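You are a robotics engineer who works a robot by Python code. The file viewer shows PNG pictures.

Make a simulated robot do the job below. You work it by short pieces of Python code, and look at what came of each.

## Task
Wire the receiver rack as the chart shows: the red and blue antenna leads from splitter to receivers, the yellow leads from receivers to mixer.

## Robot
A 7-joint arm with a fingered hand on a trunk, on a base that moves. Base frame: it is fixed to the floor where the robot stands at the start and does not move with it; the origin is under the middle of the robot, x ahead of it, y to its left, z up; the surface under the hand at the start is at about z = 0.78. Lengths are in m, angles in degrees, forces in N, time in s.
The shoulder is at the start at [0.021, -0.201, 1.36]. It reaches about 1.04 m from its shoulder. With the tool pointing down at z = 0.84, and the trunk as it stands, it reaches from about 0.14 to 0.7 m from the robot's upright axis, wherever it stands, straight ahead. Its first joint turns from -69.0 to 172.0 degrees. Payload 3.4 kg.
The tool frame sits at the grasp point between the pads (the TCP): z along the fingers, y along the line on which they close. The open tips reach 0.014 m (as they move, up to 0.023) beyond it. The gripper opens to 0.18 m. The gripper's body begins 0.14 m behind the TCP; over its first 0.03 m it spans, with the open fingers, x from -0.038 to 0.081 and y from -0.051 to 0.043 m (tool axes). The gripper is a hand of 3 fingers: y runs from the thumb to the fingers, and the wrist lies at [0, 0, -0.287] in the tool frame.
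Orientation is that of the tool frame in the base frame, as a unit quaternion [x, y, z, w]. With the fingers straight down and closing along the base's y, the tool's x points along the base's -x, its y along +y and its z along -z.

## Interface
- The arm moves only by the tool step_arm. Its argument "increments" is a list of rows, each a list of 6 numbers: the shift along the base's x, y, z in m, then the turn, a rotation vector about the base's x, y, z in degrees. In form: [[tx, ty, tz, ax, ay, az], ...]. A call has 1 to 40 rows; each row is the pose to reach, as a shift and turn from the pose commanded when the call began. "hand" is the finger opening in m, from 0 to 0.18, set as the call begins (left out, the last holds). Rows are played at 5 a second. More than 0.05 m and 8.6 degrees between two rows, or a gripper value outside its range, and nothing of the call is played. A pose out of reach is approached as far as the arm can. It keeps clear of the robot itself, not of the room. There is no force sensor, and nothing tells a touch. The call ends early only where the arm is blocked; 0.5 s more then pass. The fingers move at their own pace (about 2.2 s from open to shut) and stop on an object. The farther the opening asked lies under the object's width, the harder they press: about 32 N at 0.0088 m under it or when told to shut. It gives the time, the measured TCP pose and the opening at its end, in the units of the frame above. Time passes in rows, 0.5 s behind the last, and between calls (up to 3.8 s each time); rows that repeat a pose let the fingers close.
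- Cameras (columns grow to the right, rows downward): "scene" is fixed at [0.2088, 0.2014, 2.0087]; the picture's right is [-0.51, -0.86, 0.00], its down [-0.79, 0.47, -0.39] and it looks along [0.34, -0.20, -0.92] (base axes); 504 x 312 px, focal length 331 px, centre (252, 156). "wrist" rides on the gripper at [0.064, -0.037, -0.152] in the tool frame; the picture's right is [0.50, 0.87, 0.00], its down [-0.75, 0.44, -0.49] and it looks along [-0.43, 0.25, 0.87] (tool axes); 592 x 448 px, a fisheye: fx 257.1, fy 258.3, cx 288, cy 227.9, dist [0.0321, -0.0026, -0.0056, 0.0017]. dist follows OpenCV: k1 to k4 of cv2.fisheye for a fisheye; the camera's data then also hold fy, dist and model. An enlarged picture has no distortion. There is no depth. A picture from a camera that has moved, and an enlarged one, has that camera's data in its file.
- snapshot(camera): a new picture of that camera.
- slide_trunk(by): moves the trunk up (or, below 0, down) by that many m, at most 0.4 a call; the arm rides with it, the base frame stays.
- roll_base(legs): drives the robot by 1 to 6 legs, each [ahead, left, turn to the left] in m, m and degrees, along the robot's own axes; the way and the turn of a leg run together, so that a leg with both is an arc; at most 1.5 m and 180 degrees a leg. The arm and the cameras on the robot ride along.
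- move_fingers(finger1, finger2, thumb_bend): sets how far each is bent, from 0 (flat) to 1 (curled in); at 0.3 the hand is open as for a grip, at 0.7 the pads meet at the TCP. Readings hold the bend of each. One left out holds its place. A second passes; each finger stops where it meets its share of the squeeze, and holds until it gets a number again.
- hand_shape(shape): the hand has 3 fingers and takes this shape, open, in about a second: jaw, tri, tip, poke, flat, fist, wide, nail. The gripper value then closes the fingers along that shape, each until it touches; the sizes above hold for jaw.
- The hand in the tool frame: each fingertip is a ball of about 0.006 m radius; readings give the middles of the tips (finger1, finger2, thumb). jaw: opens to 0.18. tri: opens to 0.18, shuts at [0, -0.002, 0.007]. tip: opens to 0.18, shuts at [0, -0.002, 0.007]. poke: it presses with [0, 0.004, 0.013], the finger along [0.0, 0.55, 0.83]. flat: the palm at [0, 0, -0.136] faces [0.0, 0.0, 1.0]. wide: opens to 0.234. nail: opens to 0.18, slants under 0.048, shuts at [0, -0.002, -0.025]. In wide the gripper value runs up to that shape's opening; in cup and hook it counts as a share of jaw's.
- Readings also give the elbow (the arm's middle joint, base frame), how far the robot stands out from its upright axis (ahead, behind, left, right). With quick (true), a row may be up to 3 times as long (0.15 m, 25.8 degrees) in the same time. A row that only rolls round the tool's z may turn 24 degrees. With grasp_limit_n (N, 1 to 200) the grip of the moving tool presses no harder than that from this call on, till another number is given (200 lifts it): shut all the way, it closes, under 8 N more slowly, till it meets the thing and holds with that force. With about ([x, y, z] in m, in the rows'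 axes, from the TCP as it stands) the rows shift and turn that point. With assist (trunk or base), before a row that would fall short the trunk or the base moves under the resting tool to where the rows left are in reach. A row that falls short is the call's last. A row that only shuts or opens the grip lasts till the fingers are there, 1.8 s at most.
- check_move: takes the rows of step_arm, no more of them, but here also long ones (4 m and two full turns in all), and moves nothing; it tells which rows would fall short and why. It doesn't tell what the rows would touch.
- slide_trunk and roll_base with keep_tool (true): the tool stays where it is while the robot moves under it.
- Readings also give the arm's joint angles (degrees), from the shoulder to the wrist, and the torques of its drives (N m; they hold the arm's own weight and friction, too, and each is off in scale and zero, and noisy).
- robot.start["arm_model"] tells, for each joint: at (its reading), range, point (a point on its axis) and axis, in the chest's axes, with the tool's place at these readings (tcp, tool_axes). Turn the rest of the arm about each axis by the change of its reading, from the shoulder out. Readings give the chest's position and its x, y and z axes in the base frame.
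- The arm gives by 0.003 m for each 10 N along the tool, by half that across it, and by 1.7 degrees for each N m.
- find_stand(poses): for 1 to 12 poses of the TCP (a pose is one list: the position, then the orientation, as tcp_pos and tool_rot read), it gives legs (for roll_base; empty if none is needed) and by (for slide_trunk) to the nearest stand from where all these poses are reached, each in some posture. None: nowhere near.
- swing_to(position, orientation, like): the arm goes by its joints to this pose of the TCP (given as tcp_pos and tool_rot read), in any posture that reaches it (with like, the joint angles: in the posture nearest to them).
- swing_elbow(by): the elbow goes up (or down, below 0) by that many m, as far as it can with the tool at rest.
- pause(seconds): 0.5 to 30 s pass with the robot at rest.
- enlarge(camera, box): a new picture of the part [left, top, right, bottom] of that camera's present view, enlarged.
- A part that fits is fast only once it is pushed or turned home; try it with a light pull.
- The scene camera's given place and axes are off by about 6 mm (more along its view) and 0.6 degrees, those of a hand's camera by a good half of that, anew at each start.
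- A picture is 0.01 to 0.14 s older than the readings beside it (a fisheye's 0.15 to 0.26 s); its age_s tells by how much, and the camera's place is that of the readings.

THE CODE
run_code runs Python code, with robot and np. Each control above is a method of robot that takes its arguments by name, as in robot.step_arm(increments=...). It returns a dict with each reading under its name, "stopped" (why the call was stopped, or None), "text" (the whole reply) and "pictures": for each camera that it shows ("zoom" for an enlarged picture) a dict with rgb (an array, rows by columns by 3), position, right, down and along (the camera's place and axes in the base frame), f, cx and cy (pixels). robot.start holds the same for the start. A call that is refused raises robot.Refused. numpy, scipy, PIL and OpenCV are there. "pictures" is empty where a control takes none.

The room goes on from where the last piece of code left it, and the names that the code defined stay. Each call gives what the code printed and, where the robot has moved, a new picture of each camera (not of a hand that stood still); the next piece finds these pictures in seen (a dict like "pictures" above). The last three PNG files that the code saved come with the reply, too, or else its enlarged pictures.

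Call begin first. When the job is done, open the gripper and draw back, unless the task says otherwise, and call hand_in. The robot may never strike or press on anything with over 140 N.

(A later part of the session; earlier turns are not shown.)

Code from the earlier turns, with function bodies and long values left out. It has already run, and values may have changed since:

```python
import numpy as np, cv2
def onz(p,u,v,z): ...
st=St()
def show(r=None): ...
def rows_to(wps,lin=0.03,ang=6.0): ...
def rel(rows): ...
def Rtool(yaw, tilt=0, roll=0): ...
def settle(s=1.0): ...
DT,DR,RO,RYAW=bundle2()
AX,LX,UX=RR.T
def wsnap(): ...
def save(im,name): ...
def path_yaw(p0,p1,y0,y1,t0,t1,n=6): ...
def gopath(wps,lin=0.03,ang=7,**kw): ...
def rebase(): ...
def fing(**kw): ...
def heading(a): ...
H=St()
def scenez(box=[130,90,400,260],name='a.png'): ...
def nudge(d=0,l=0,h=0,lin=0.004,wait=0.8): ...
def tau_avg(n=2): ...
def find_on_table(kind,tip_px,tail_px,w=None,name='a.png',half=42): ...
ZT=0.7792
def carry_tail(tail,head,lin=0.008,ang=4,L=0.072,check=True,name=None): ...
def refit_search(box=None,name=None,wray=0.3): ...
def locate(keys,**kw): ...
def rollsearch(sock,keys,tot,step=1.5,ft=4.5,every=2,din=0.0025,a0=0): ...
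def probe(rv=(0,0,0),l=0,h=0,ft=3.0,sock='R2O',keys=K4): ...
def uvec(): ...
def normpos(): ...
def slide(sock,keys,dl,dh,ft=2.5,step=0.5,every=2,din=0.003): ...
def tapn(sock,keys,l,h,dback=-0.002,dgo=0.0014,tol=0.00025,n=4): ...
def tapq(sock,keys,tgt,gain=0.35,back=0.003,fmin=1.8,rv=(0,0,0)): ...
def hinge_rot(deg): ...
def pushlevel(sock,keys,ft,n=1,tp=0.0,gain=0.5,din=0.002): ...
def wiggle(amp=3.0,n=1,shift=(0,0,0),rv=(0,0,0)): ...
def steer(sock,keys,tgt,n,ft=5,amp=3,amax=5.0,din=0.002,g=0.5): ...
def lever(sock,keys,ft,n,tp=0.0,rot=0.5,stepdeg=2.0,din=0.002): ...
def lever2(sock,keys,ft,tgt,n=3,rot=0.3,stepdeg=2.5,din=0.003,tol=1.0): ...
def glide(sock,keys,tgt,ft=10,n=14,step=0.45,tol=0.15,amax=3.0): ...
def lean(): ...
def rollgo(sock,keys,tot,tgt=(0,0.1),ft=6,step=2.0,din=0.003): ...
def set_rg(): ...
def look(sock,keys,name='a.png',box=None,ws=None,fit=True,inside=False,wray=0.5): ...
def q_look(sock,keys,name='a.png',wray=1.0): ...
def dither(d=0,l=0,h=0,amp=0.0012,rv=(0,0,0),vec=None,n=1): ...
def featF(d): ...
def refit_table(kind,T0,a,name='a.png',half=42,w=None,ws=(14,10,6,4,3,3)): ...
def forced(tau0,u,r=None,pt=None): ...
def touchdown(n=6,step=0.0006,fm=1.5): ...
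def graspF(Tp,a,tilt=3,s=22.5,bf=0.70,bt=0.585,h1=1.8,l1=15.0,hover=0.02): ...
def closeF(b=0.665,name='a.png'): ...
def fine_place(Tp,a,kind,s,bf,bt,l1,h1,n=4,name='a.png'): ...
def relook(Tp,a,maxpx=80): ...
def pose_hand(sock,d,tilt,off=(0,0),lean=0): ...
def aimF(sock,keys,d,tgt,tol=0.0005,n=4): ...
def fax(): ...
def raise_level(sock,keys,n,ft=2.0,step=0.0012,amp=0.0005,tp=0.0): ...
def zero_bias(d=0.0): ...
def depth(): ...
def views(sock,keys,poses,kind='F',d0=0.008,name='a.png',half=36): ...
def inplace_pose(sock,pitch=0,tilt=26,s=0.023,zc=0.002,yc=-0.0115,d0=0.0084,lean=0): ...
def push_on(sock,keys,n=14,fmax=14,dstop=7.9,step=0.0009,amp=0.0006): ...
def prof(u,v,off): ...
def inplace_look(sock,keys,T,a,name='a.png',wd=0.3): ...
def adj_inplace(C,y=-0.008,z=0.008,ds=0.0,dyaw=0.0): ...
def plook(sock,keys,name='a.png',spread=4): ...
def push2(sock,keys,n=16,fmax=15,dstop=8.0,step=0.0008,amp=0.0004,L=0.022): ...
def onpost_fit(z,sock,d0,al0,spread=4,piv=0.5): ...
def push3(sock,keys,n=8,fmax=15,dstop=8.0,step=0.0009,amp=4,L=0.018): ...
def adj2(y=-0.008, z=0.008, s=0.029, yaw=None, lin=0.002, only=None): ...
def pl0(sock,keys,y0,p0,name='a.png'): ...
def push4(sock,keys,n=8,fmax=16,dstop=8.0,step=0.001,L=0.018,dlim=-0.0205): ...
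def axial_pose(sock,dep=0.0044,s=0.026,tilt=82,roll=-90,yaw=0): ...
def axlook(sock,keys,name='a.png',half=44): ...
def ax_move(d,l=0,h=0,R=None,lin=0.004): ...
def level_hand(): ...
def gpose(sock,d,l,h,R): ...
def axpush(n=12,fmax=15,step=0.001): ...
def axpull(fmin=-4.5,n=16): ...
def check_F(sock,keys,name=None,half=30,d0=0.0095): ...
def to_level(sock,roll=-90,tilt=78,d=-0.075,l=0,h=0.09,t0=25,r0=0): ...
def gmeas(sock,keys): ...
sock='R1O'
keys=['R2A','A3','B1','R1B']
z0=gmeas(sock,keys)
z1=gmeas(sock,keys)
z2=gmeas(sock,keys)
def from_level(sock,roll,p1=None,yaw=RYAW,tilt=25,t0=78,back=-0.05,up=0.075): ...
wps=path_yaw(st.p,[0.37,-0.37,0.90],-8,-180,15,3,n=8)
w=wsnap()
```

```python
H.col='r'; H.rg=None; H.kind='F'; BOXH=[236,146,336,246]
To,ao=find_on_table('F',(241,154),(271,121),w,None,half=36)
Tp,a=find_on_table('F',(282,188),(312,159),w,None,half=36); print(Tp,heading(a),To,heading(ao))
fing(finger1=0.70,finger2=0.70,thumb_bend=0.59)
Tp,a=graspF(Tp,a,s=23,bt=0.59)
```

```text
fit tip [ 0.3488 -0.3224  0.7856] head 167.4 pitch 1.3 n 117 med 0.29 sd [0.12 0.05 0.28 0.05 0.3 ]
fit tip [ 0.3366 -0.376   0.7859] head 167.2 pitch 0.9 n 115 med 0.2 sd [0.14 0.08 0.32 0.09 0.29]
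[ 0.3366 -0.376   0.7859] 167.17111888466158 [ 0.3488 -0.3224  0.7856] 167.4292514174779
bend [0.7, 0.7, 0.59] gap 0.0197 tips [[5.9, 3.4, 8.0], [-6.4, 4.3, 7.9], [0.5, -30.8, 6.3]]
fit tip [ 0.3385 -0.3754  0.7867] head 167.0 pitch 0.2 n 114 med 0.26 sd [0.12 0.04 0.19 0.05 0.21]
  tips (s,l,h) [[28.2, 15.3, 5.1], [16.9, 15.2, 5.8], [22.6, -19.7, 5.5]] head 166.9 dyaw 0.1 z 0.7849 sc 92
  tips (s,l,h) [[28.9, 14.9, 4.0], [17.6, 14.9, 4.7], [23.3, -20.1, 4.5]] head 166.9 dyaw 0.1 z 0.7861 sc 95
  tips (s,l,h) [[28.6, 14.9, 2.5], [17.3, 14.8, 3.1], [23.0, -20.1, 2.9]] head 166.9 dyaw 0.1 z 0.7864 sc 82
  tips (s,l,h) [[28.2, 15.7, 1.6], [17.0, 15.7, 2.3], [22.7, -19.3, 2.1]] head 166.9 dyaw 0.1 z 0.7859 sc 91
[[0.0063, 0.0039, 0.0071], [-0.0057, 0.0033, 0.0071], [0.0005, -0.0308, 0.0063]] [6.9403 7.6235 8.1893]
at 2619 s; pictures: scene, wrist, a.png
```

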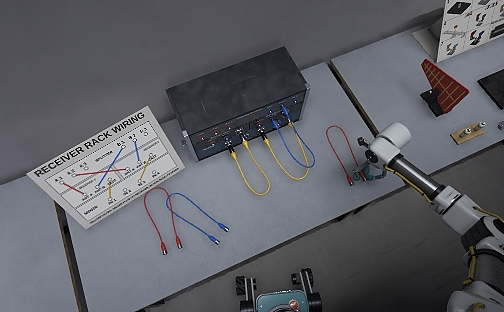

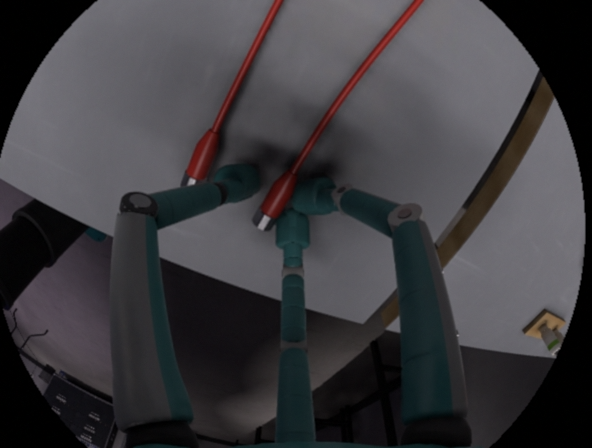

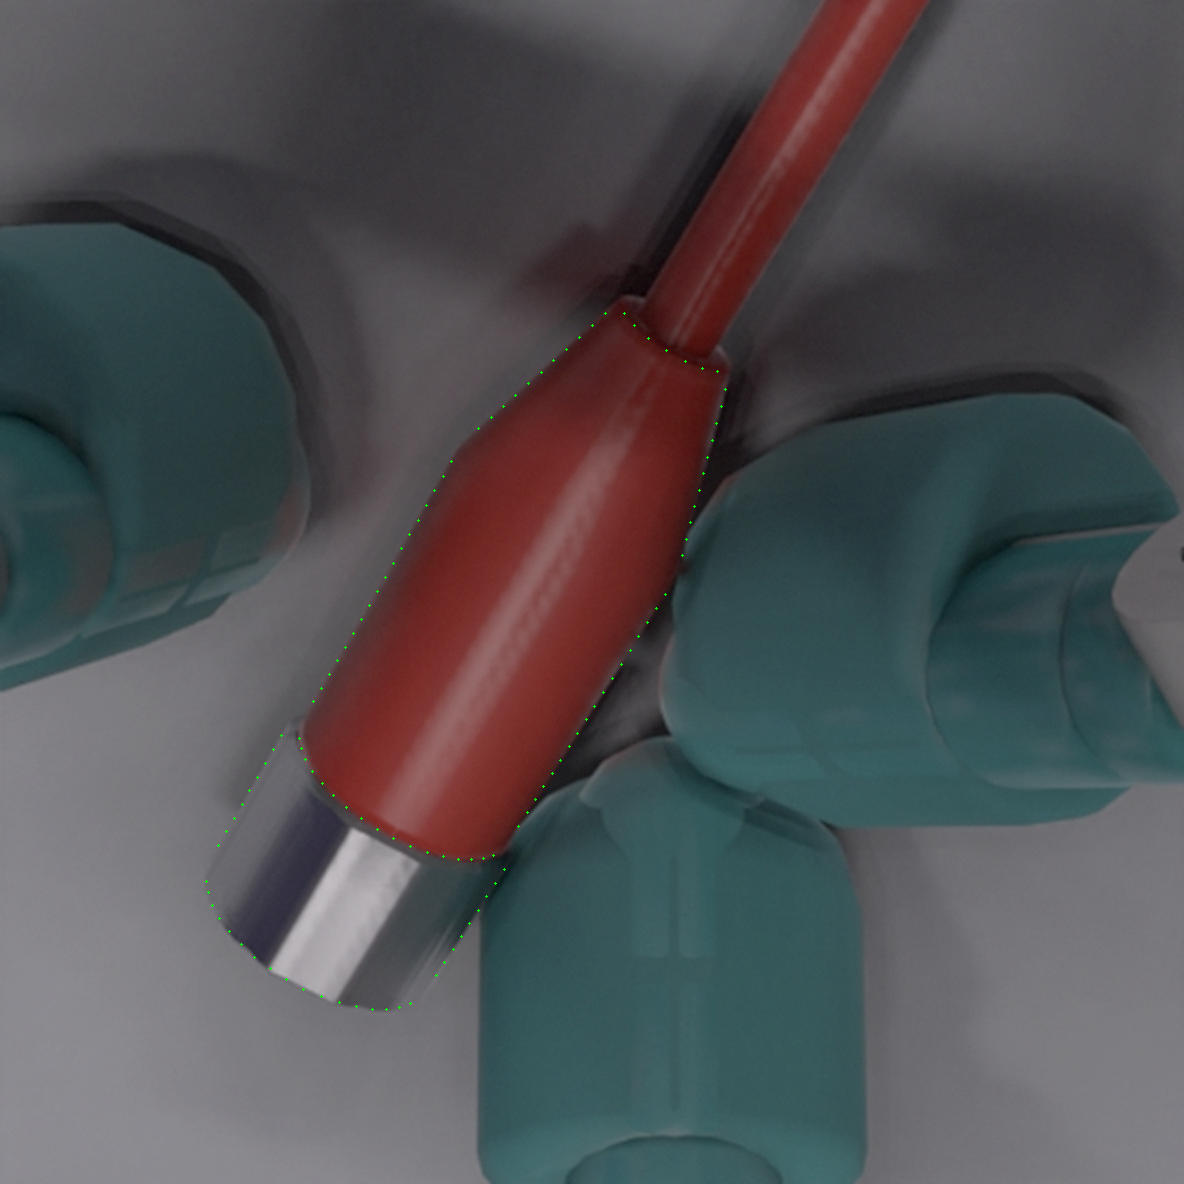

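```python
closeF(0.65,name='b.png')
print(st.r['joint angles'])
if H.Tt[2]<0.0145 and abs(H.Tt[1]+0.0065)<0.003:
    ok=carry_tail([0.39,-0.41,ZT+0.03],-155,L=0.044,lin=0.006,name='a.png'); print(ok)
    scenez([260,80,420,220],'c.png')
```

```text
bend [0.7, 0.7, 0.61] gap 0.0152 tips [[6.3, 3.9, 7.1], [-5.7, 3.3, 7.1], [-0.1, -27.1, 7.1]]
bend [0.7, 0.7, 0.65] gap 0.0082 tips [[6.9, 4.3, 7.6], [-5.4, 3.4, 8.7], [0.3, -18.2, 6.7]]
[0.7, 0.7, 0.65] [[0.0069, 0.0043, 0.0076], [-0.0054, 0.0034, 0.0087], [0.0003, -0.0182, 0.0067]]
  score 50 in tool: tip [-22.6  -7.2  10.5] axis [-1.     0.013  0.027] moved [-0.1  5.1 -0.2] turned 1.5
  height 14.1 head 167.7 pitch 1.8 z at grip 9.9
[38.4, 46.7, -58.9, 86.6, 58.6, -81.5, 111.8]
  score 52 in tool: tip [-22.2  -7.5   9.5] axis [-1.     0.008  0.023] moved [ 0.4 -0.3 -1. ] turned 0.4
  bend [0.7, 0.7, 0.65] 0.0082 q [ 45.  47. -64.  83.  61. -80.  73.]
True
at 2631 s; pictures: scene, wrist, b.png, a.png, c.png
```

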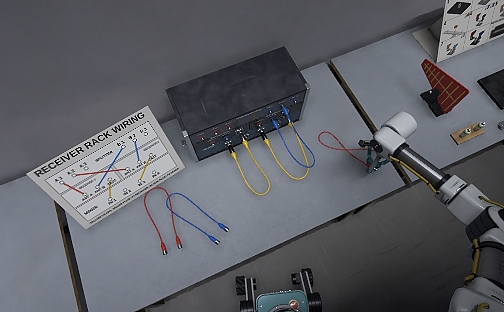

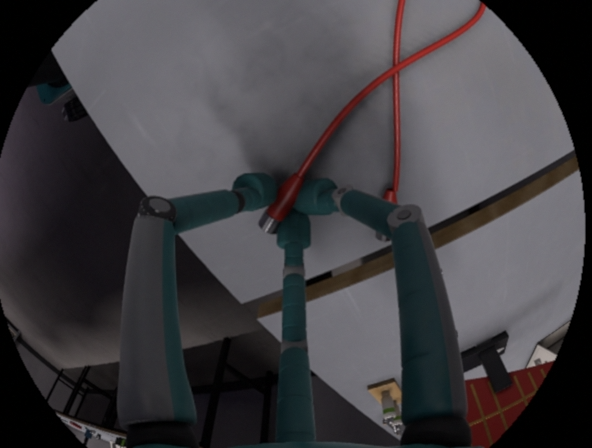

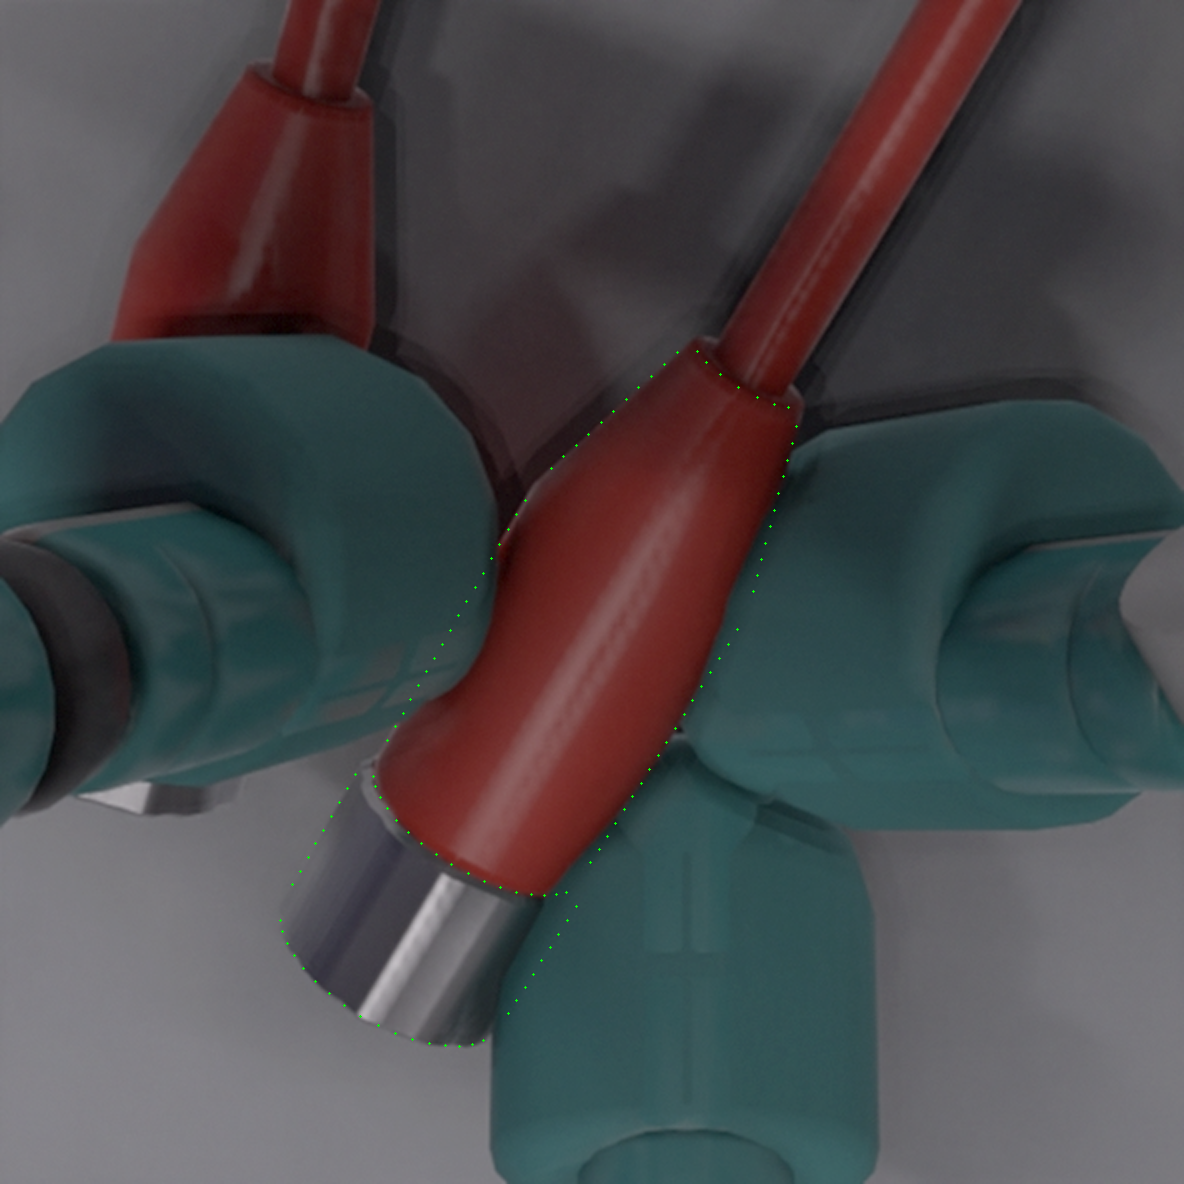

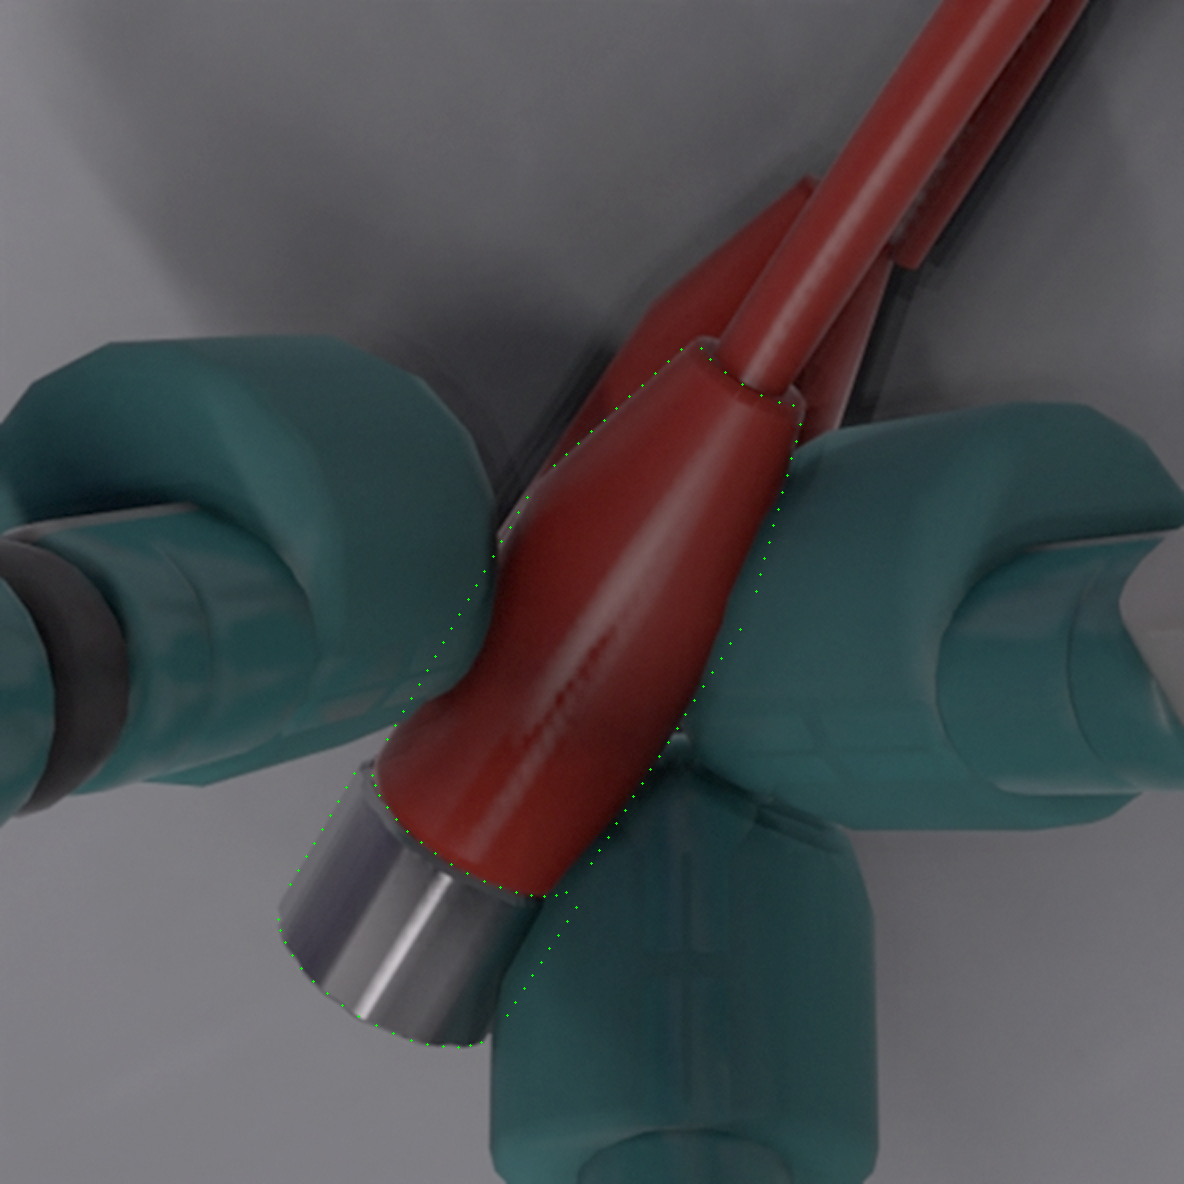

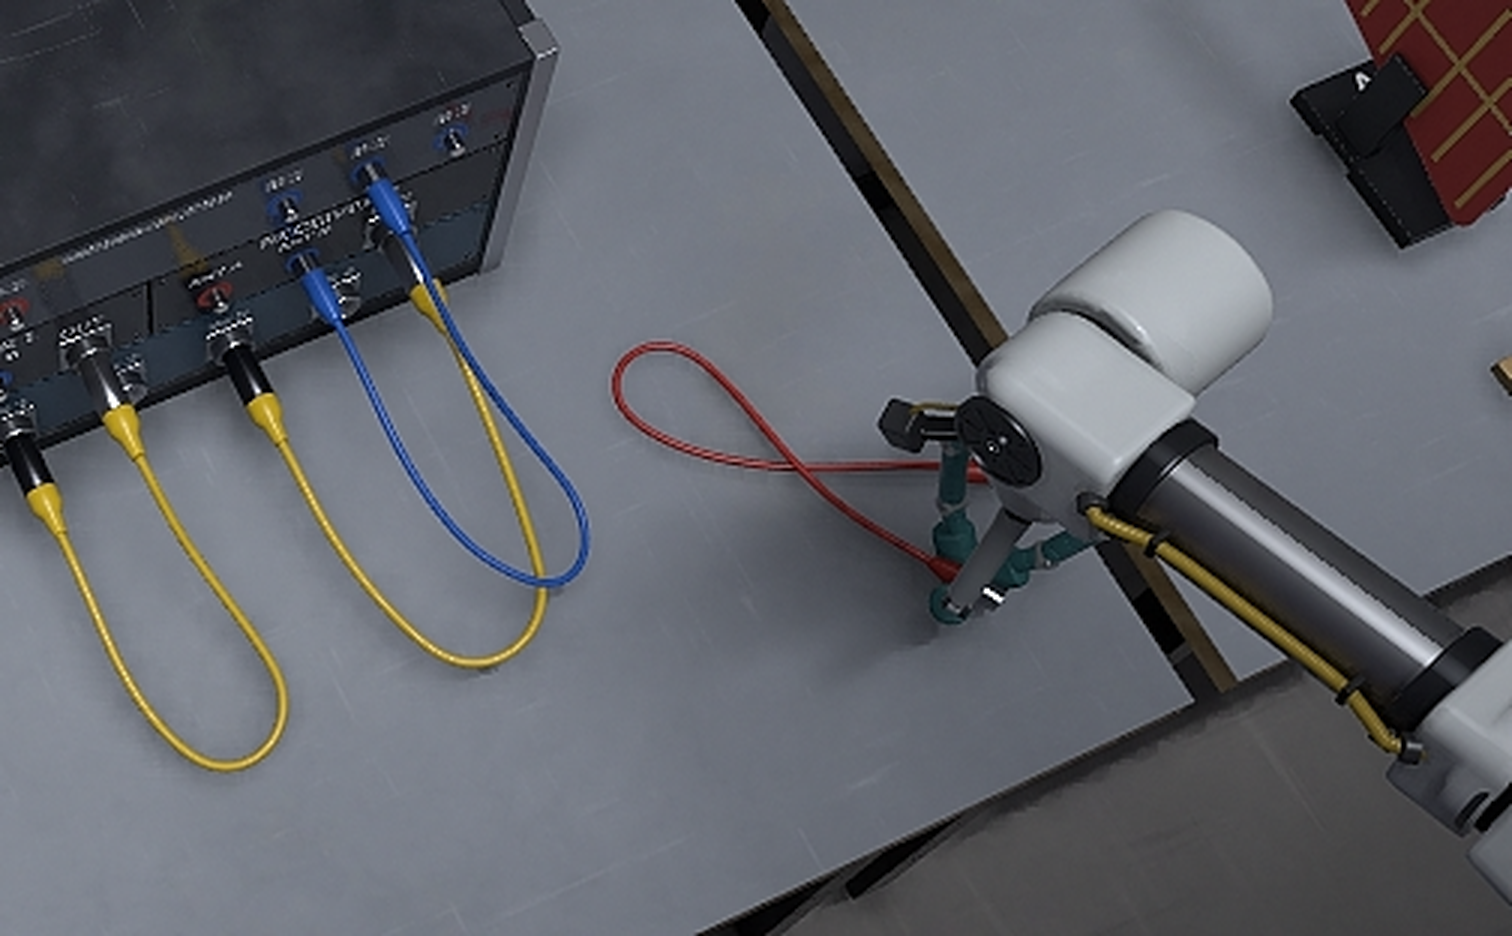

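```python
settle(1.0); w=wsnap(); save(cv2.resize(w['rgb'],None,fx=2,fy=2,interpolation=cv2.INTER_CUBIC),'a.png')
for px in [(392,192),(385,236),(398,130),(398,66),(400,10),(480,10),(420,250),(260,310),(570,170)]: print(px,onz(w,*px,ZT+0.004).round(3))
print(st.p)
```

```text
(392, 192) [ 0.436 -0.471  0.783]
(385, 236) [ 0.414 -0.506  0.783]
(398, 130) [ 0.462 -0.43   0.783]
(398, 66) [ 0.485 -0.39   0.783]
(400, 10) [ 0.509 -0.357  0.783]
(480, 10) [ 0.573 -0.381  0.783]
(420, 250) [ 0.436 -0.541  0.783]
(260, 310) [ 0.263 -0.518  0.783]
(570, 170) [ 0.64  -0.565  0.783]
[ 0.3742 -0.4257  0.8196]
at 2636 s; pictures: scene, wrist, a.png
```

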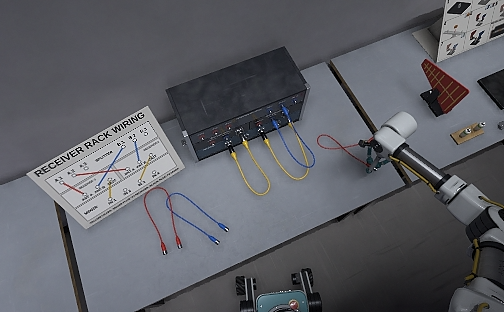

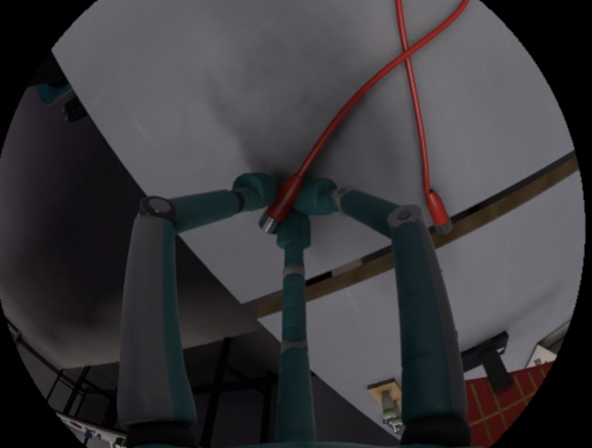

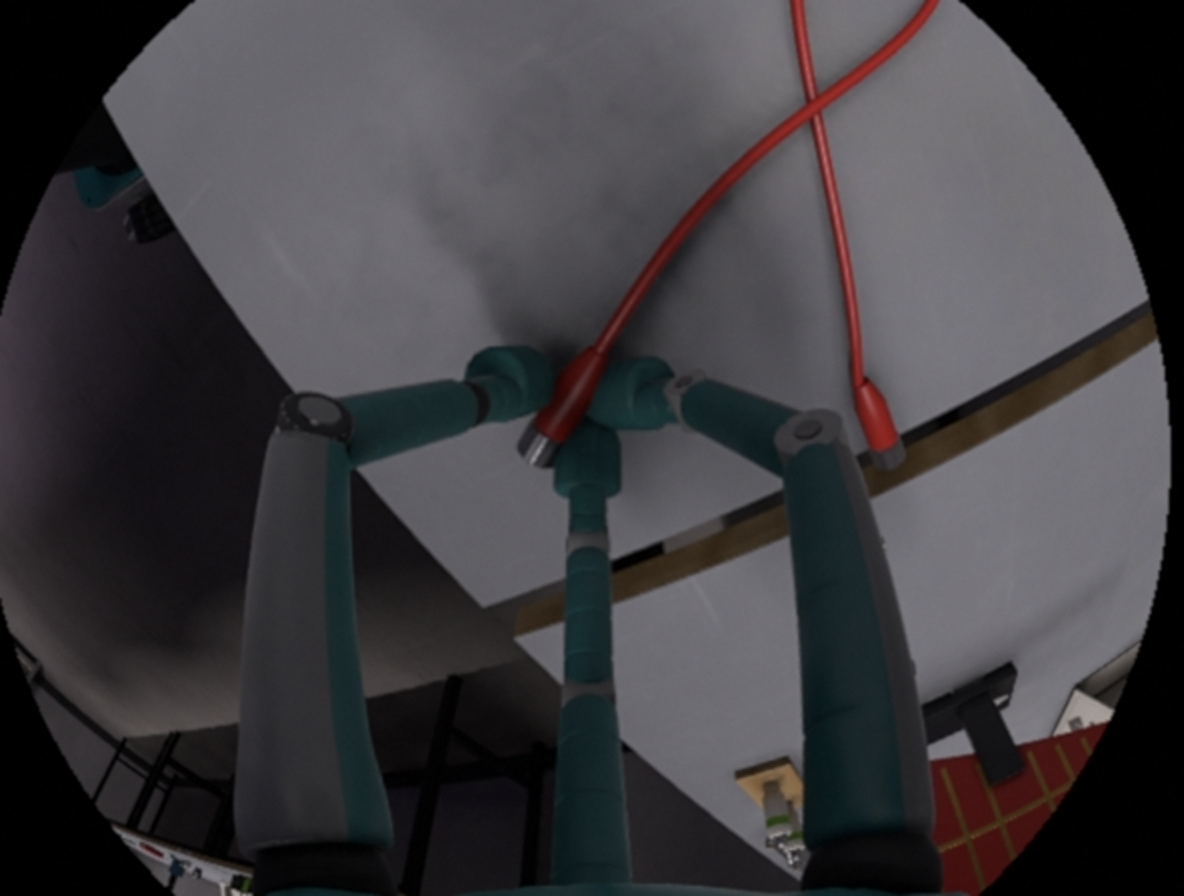

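```python
ok=carry_tail([0.385,-0.335,ZT+0.05],170,L=0.044,lin=0.008,check=False); settle(1.5); scenez([260,80,420,220],'c.png')
refit_search()
```

```text
score 60 in tool: tip [-22.4  -7.4   9.4] axis [-1.     0.008 -0.008] moved [-0.3  0.1 -0.1] turned 1.8
at 2641 s; pictures: scene, wrist, c.png
```

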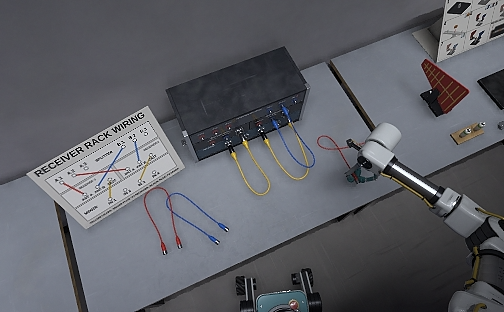

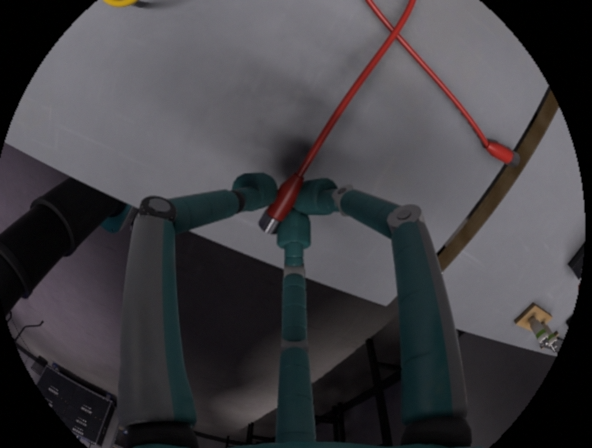

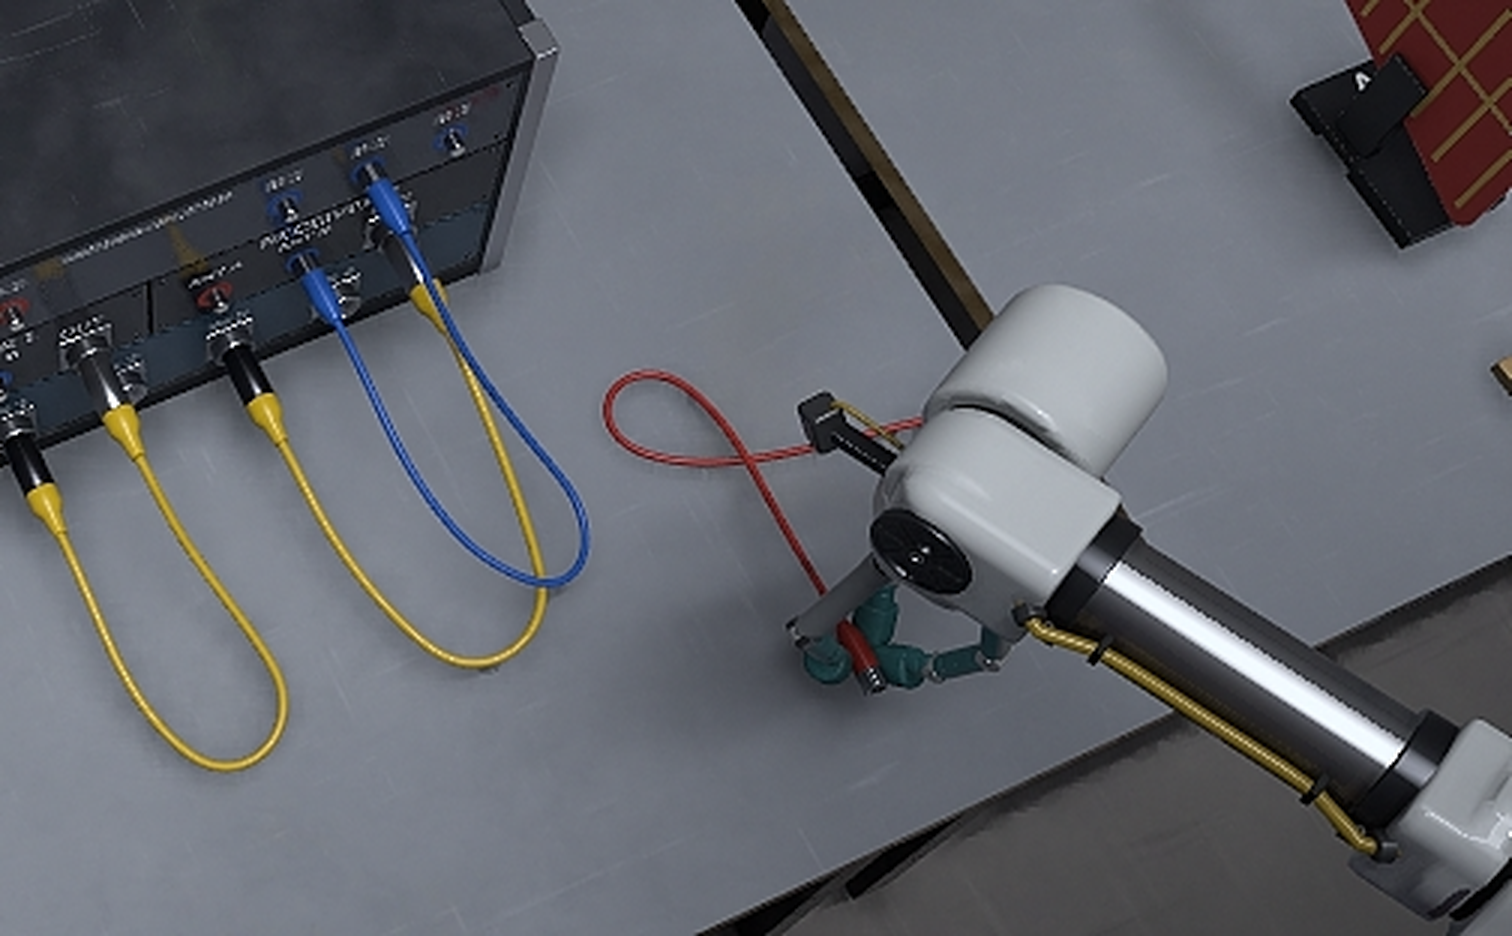

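```python
ok=carry_tail([0.37,-0.31,ZT+0.15],175,L=0.044,lin=0.008,check=False); settle(1.0); scenez([260,80,420,220],'b.png')
refit_search()
ok=carry_tail([0.38,-0.29,ZT+0.24],-165,L=0.044,lin=0.008,check=False); settle(1.5); scenez([260,80,420,220],'c.png')
refit_search();
```

```text
score 40 in tool: tip [-22.5  -7.3   9. ] axis [-0.999  0.009 -0.04 ] moved [-0.1  0.  -0.4] turned 1.8
  score 54 in tool: tip [-22.5  -7.3   9. ] axis [-0.999  0.009 -0.041] moved [ 0. -0.  0.] turned 0.0
at 2650 s; pictures: scene, wrist, b.png, c.png
```

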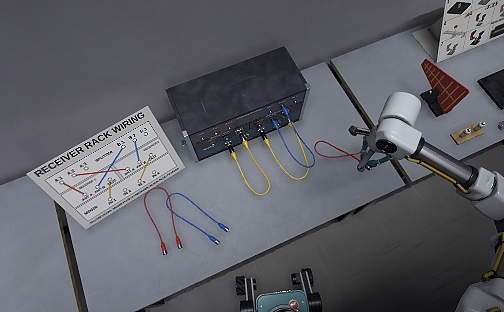

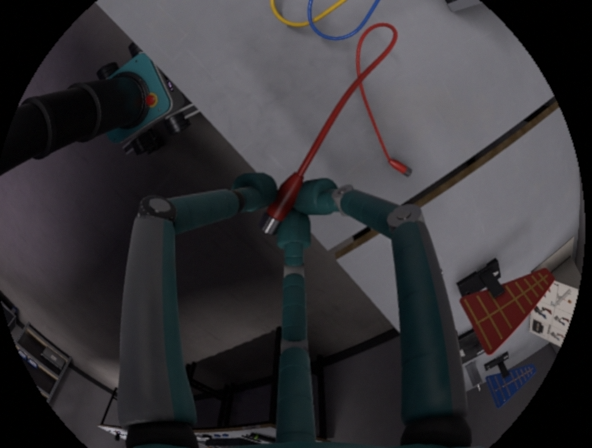

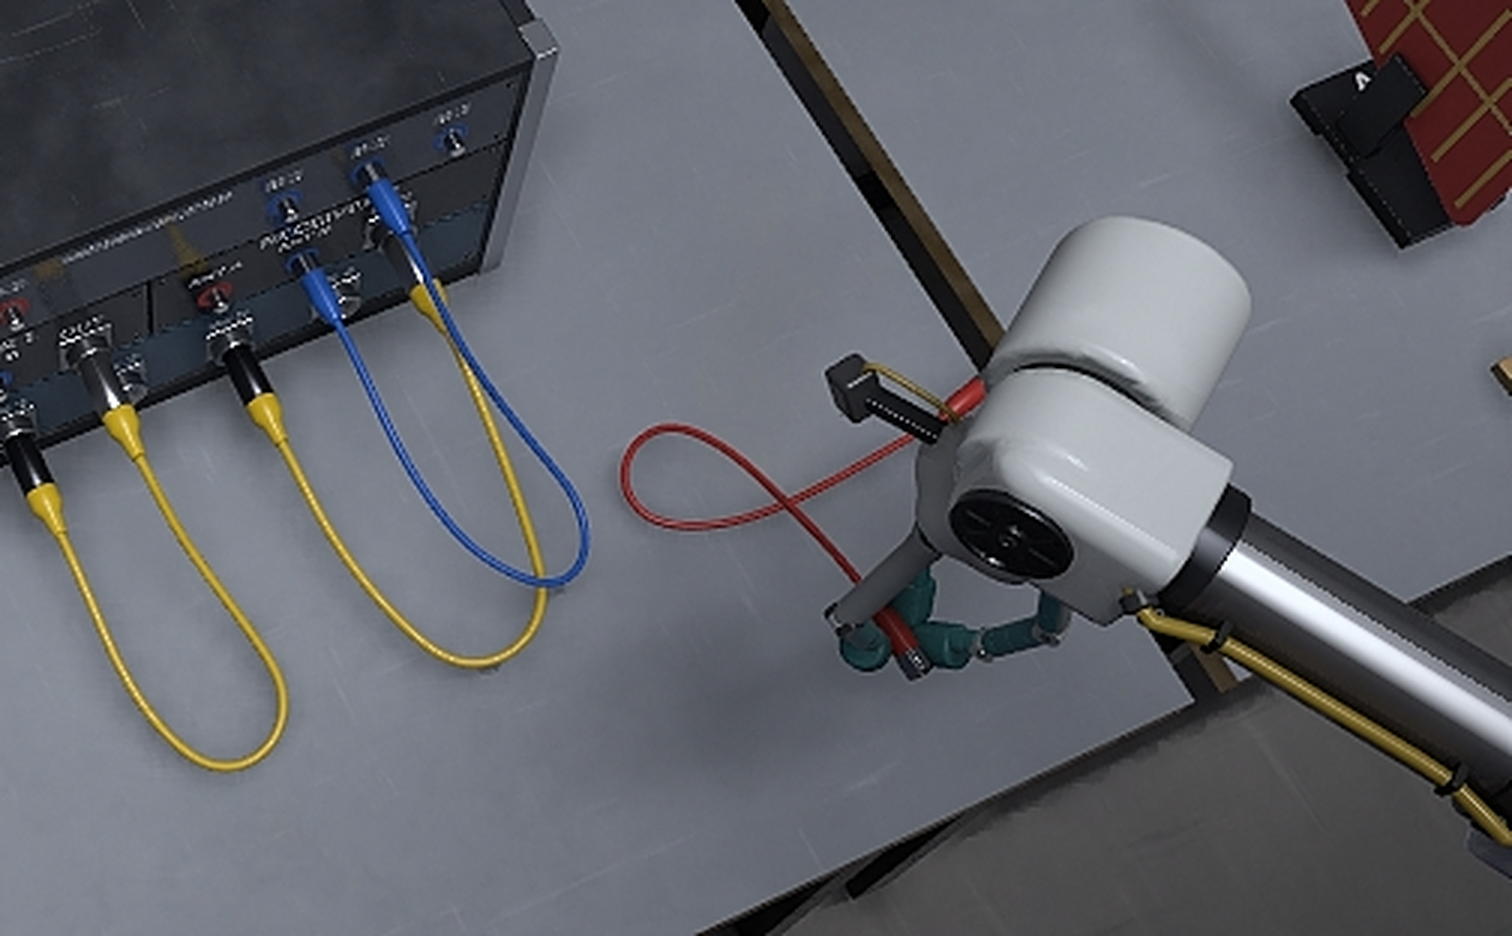

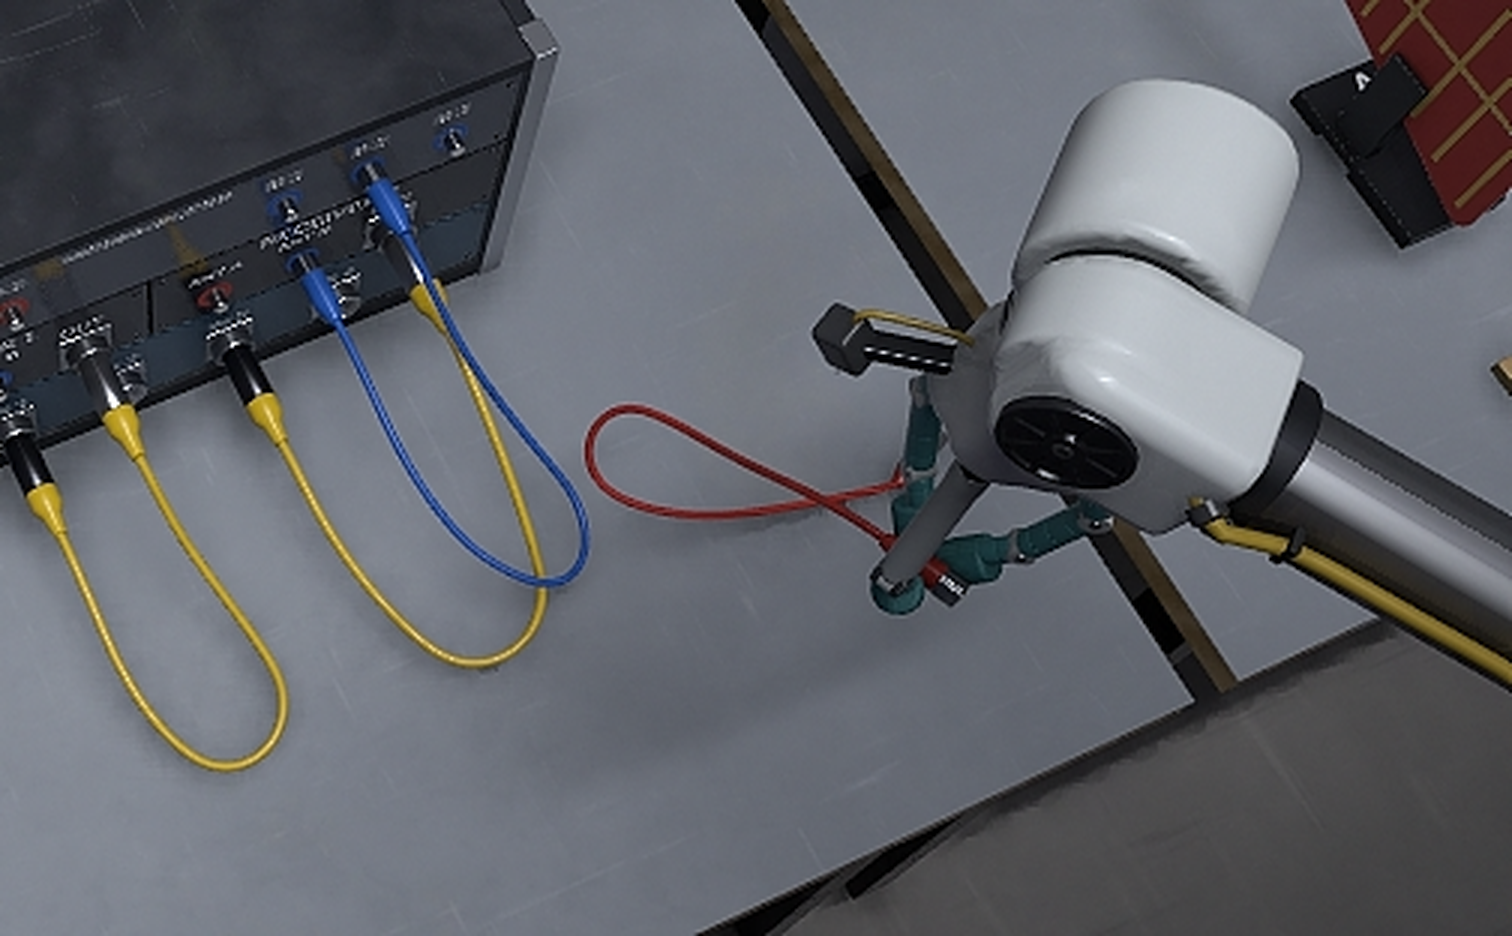

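```python
ok=carry_tail([0.39,-0.36,ZT+0.24],-120,L=0.044,lin=0.008,check=False); settle(0.5)
ok=carry_tail([0.47,-0.38,ZT+0.235],-75,L=0.044,lin=0.008); scenez([240,80,420,230],'b.png')
if ok: ok=carry_tail([0.53,-0.32,ZT+0.23],-35,L=0.044,lin=0.008); settle(1); scenez([240,80,420,230],'c.png')
print(ok)
```

```text
score 58 in tool: tip [-22.4  -7.4   7.8] axis [-0.996  0.009 -0.085] moved [ 0.1 -0.  -1.2] turned 2.5
  bend [0.7, 0.7, 0.65] 0.0082 q [ 67.  44. -67.  88.  70. -95.   0.]
  score 61 in tool: tip [-22.4  -7.2   8.2] axis [-0.997  0.013 -0.072] moved [-0.1  0.1  0.4] turned 0.8
  bend [0.7, 0.7, 0.65] 0.0082 q [ 70.  34. -72.  82.  70. -92. -34.]
True
at 2662 s; pictures: scene, wrist, b.png, c.png
```

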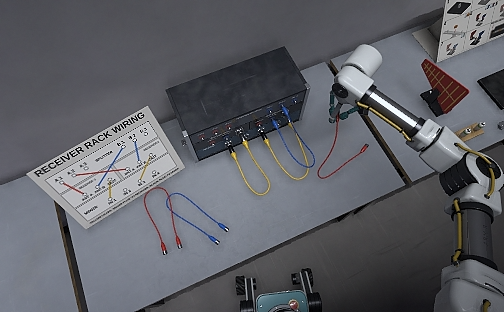

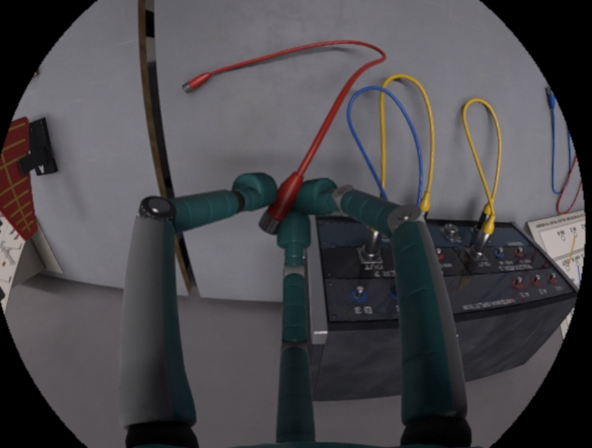

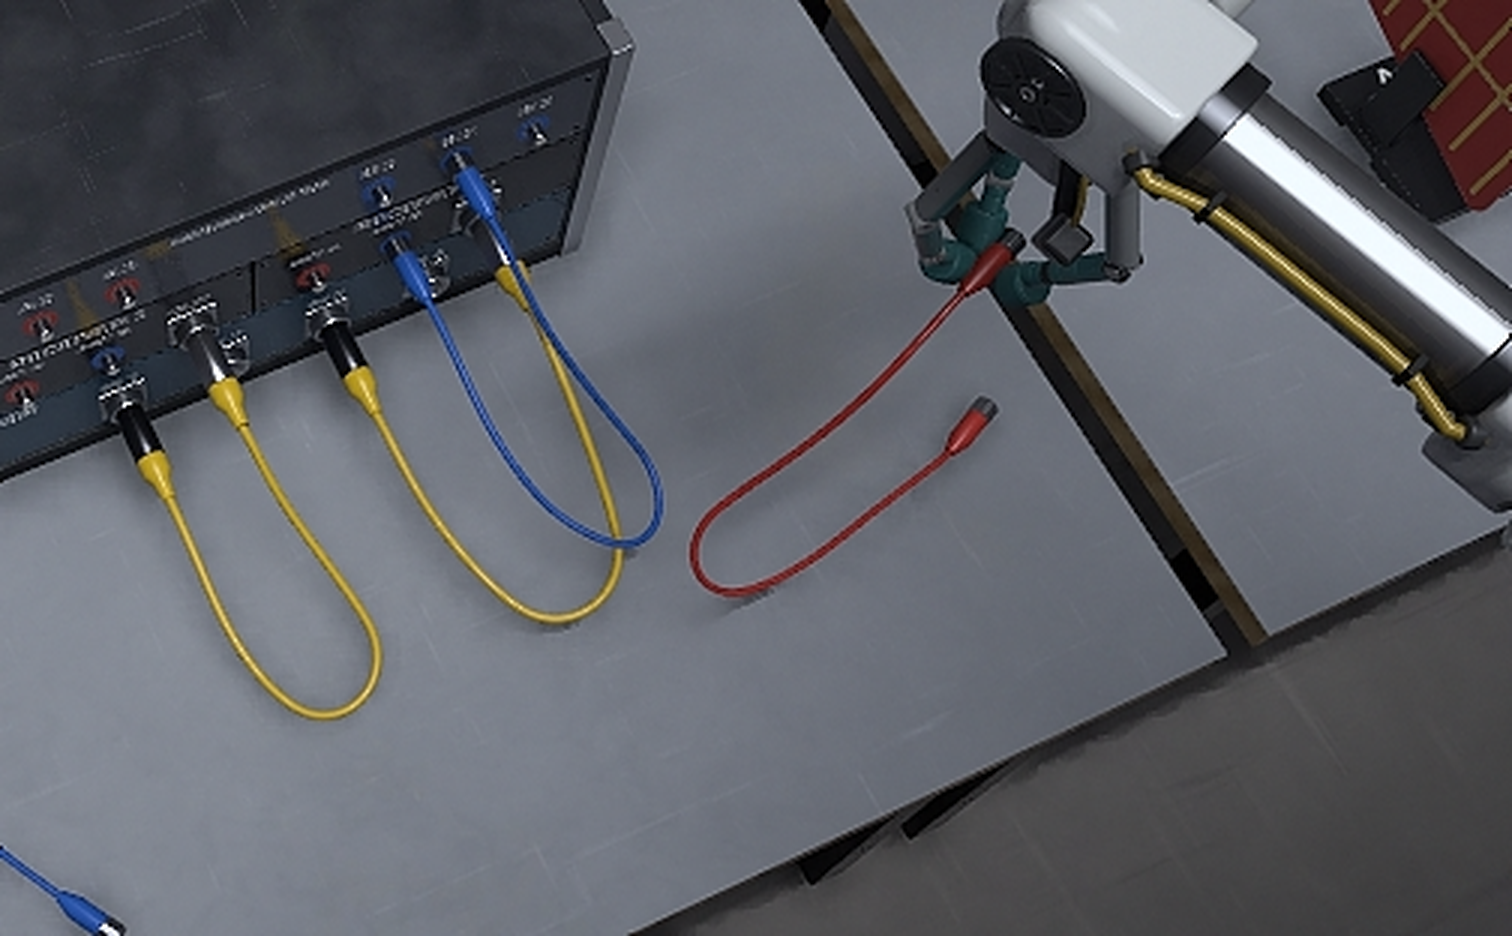

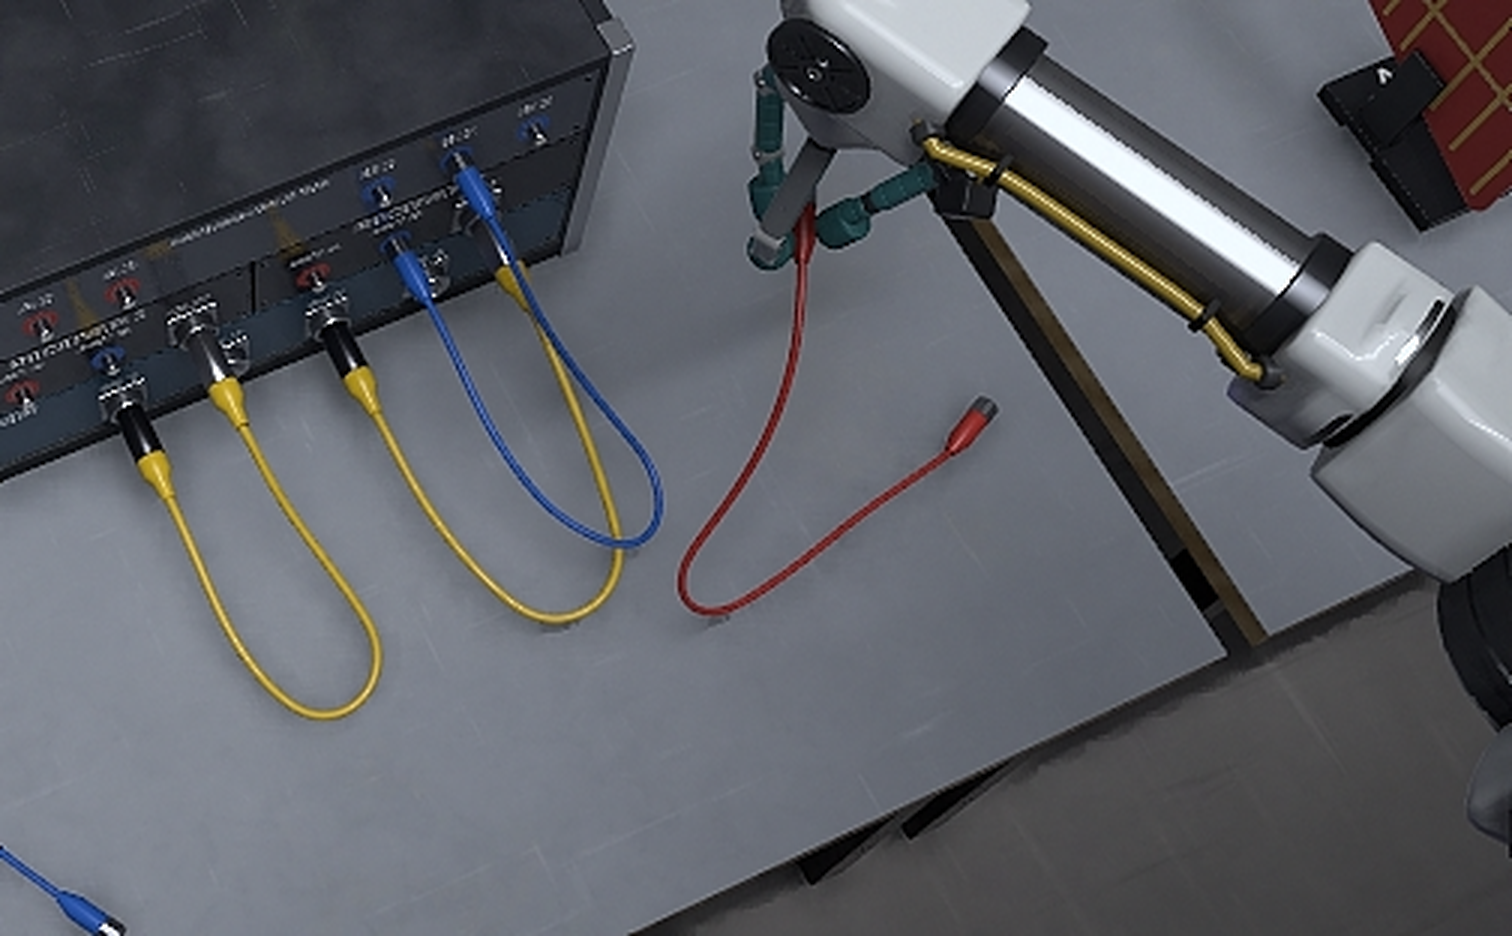

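```python
ok=carry_tail([0.49,-0.18,ZT+0.225],-15,L=0.044,lin=0.008,check=False)
ok=carry_tail([0.52,-0.09,ZT+0.20],-6,L=0.044,lin=0.008); scenez([220,80,420,240],'b.png')
sock='R2A'; keys=['B1','A3','B3','R2A','R1B']
p,R=pose_hand(sock,-0.045,26,(0.003,0.012))
r=gopath([(p-AX*0.04+UX*0.03,R),(p,R)],lin=0.008,ang=3); settle(1.0); rebase(); show()
z,Tt,aa=refit_search(); scenez([220,80,420,240],'c.png')
```

```text
score 55 in tool: tip [-22.3  -7.1   7.2] axis [-0.993  0.021 -0.116] moved [ 0.1  0.1 -1.1] turned 2.6
  bend [0.7, 0.7, 0.65] 0.0082 q [ 68.  22. -79.  99.  67. -93. -34.]
t 2675.1 pos [ 0.6378 -0.1032  0.895 ] dp [ 0.0046  0.5742 -0.1894] drot [-0.    0.04 -0.05] gap 0.0082 stop None 
  q [57.2, 21.1, -85.6, 89.2, 36.9, -66.8, -31.4] tau [20.27, -0.67, 7.05, 5.02, -1.11, 0.19, 0.1]
  score 50 in tool: tip [-22.1  -7.2   8.4] axis [-0.999  0.024 -0.043] moved [ 0.2 -0.1  1.2] turned 4.2
at 2675 s; pictures: scene, wrist, b.png, c.png
```

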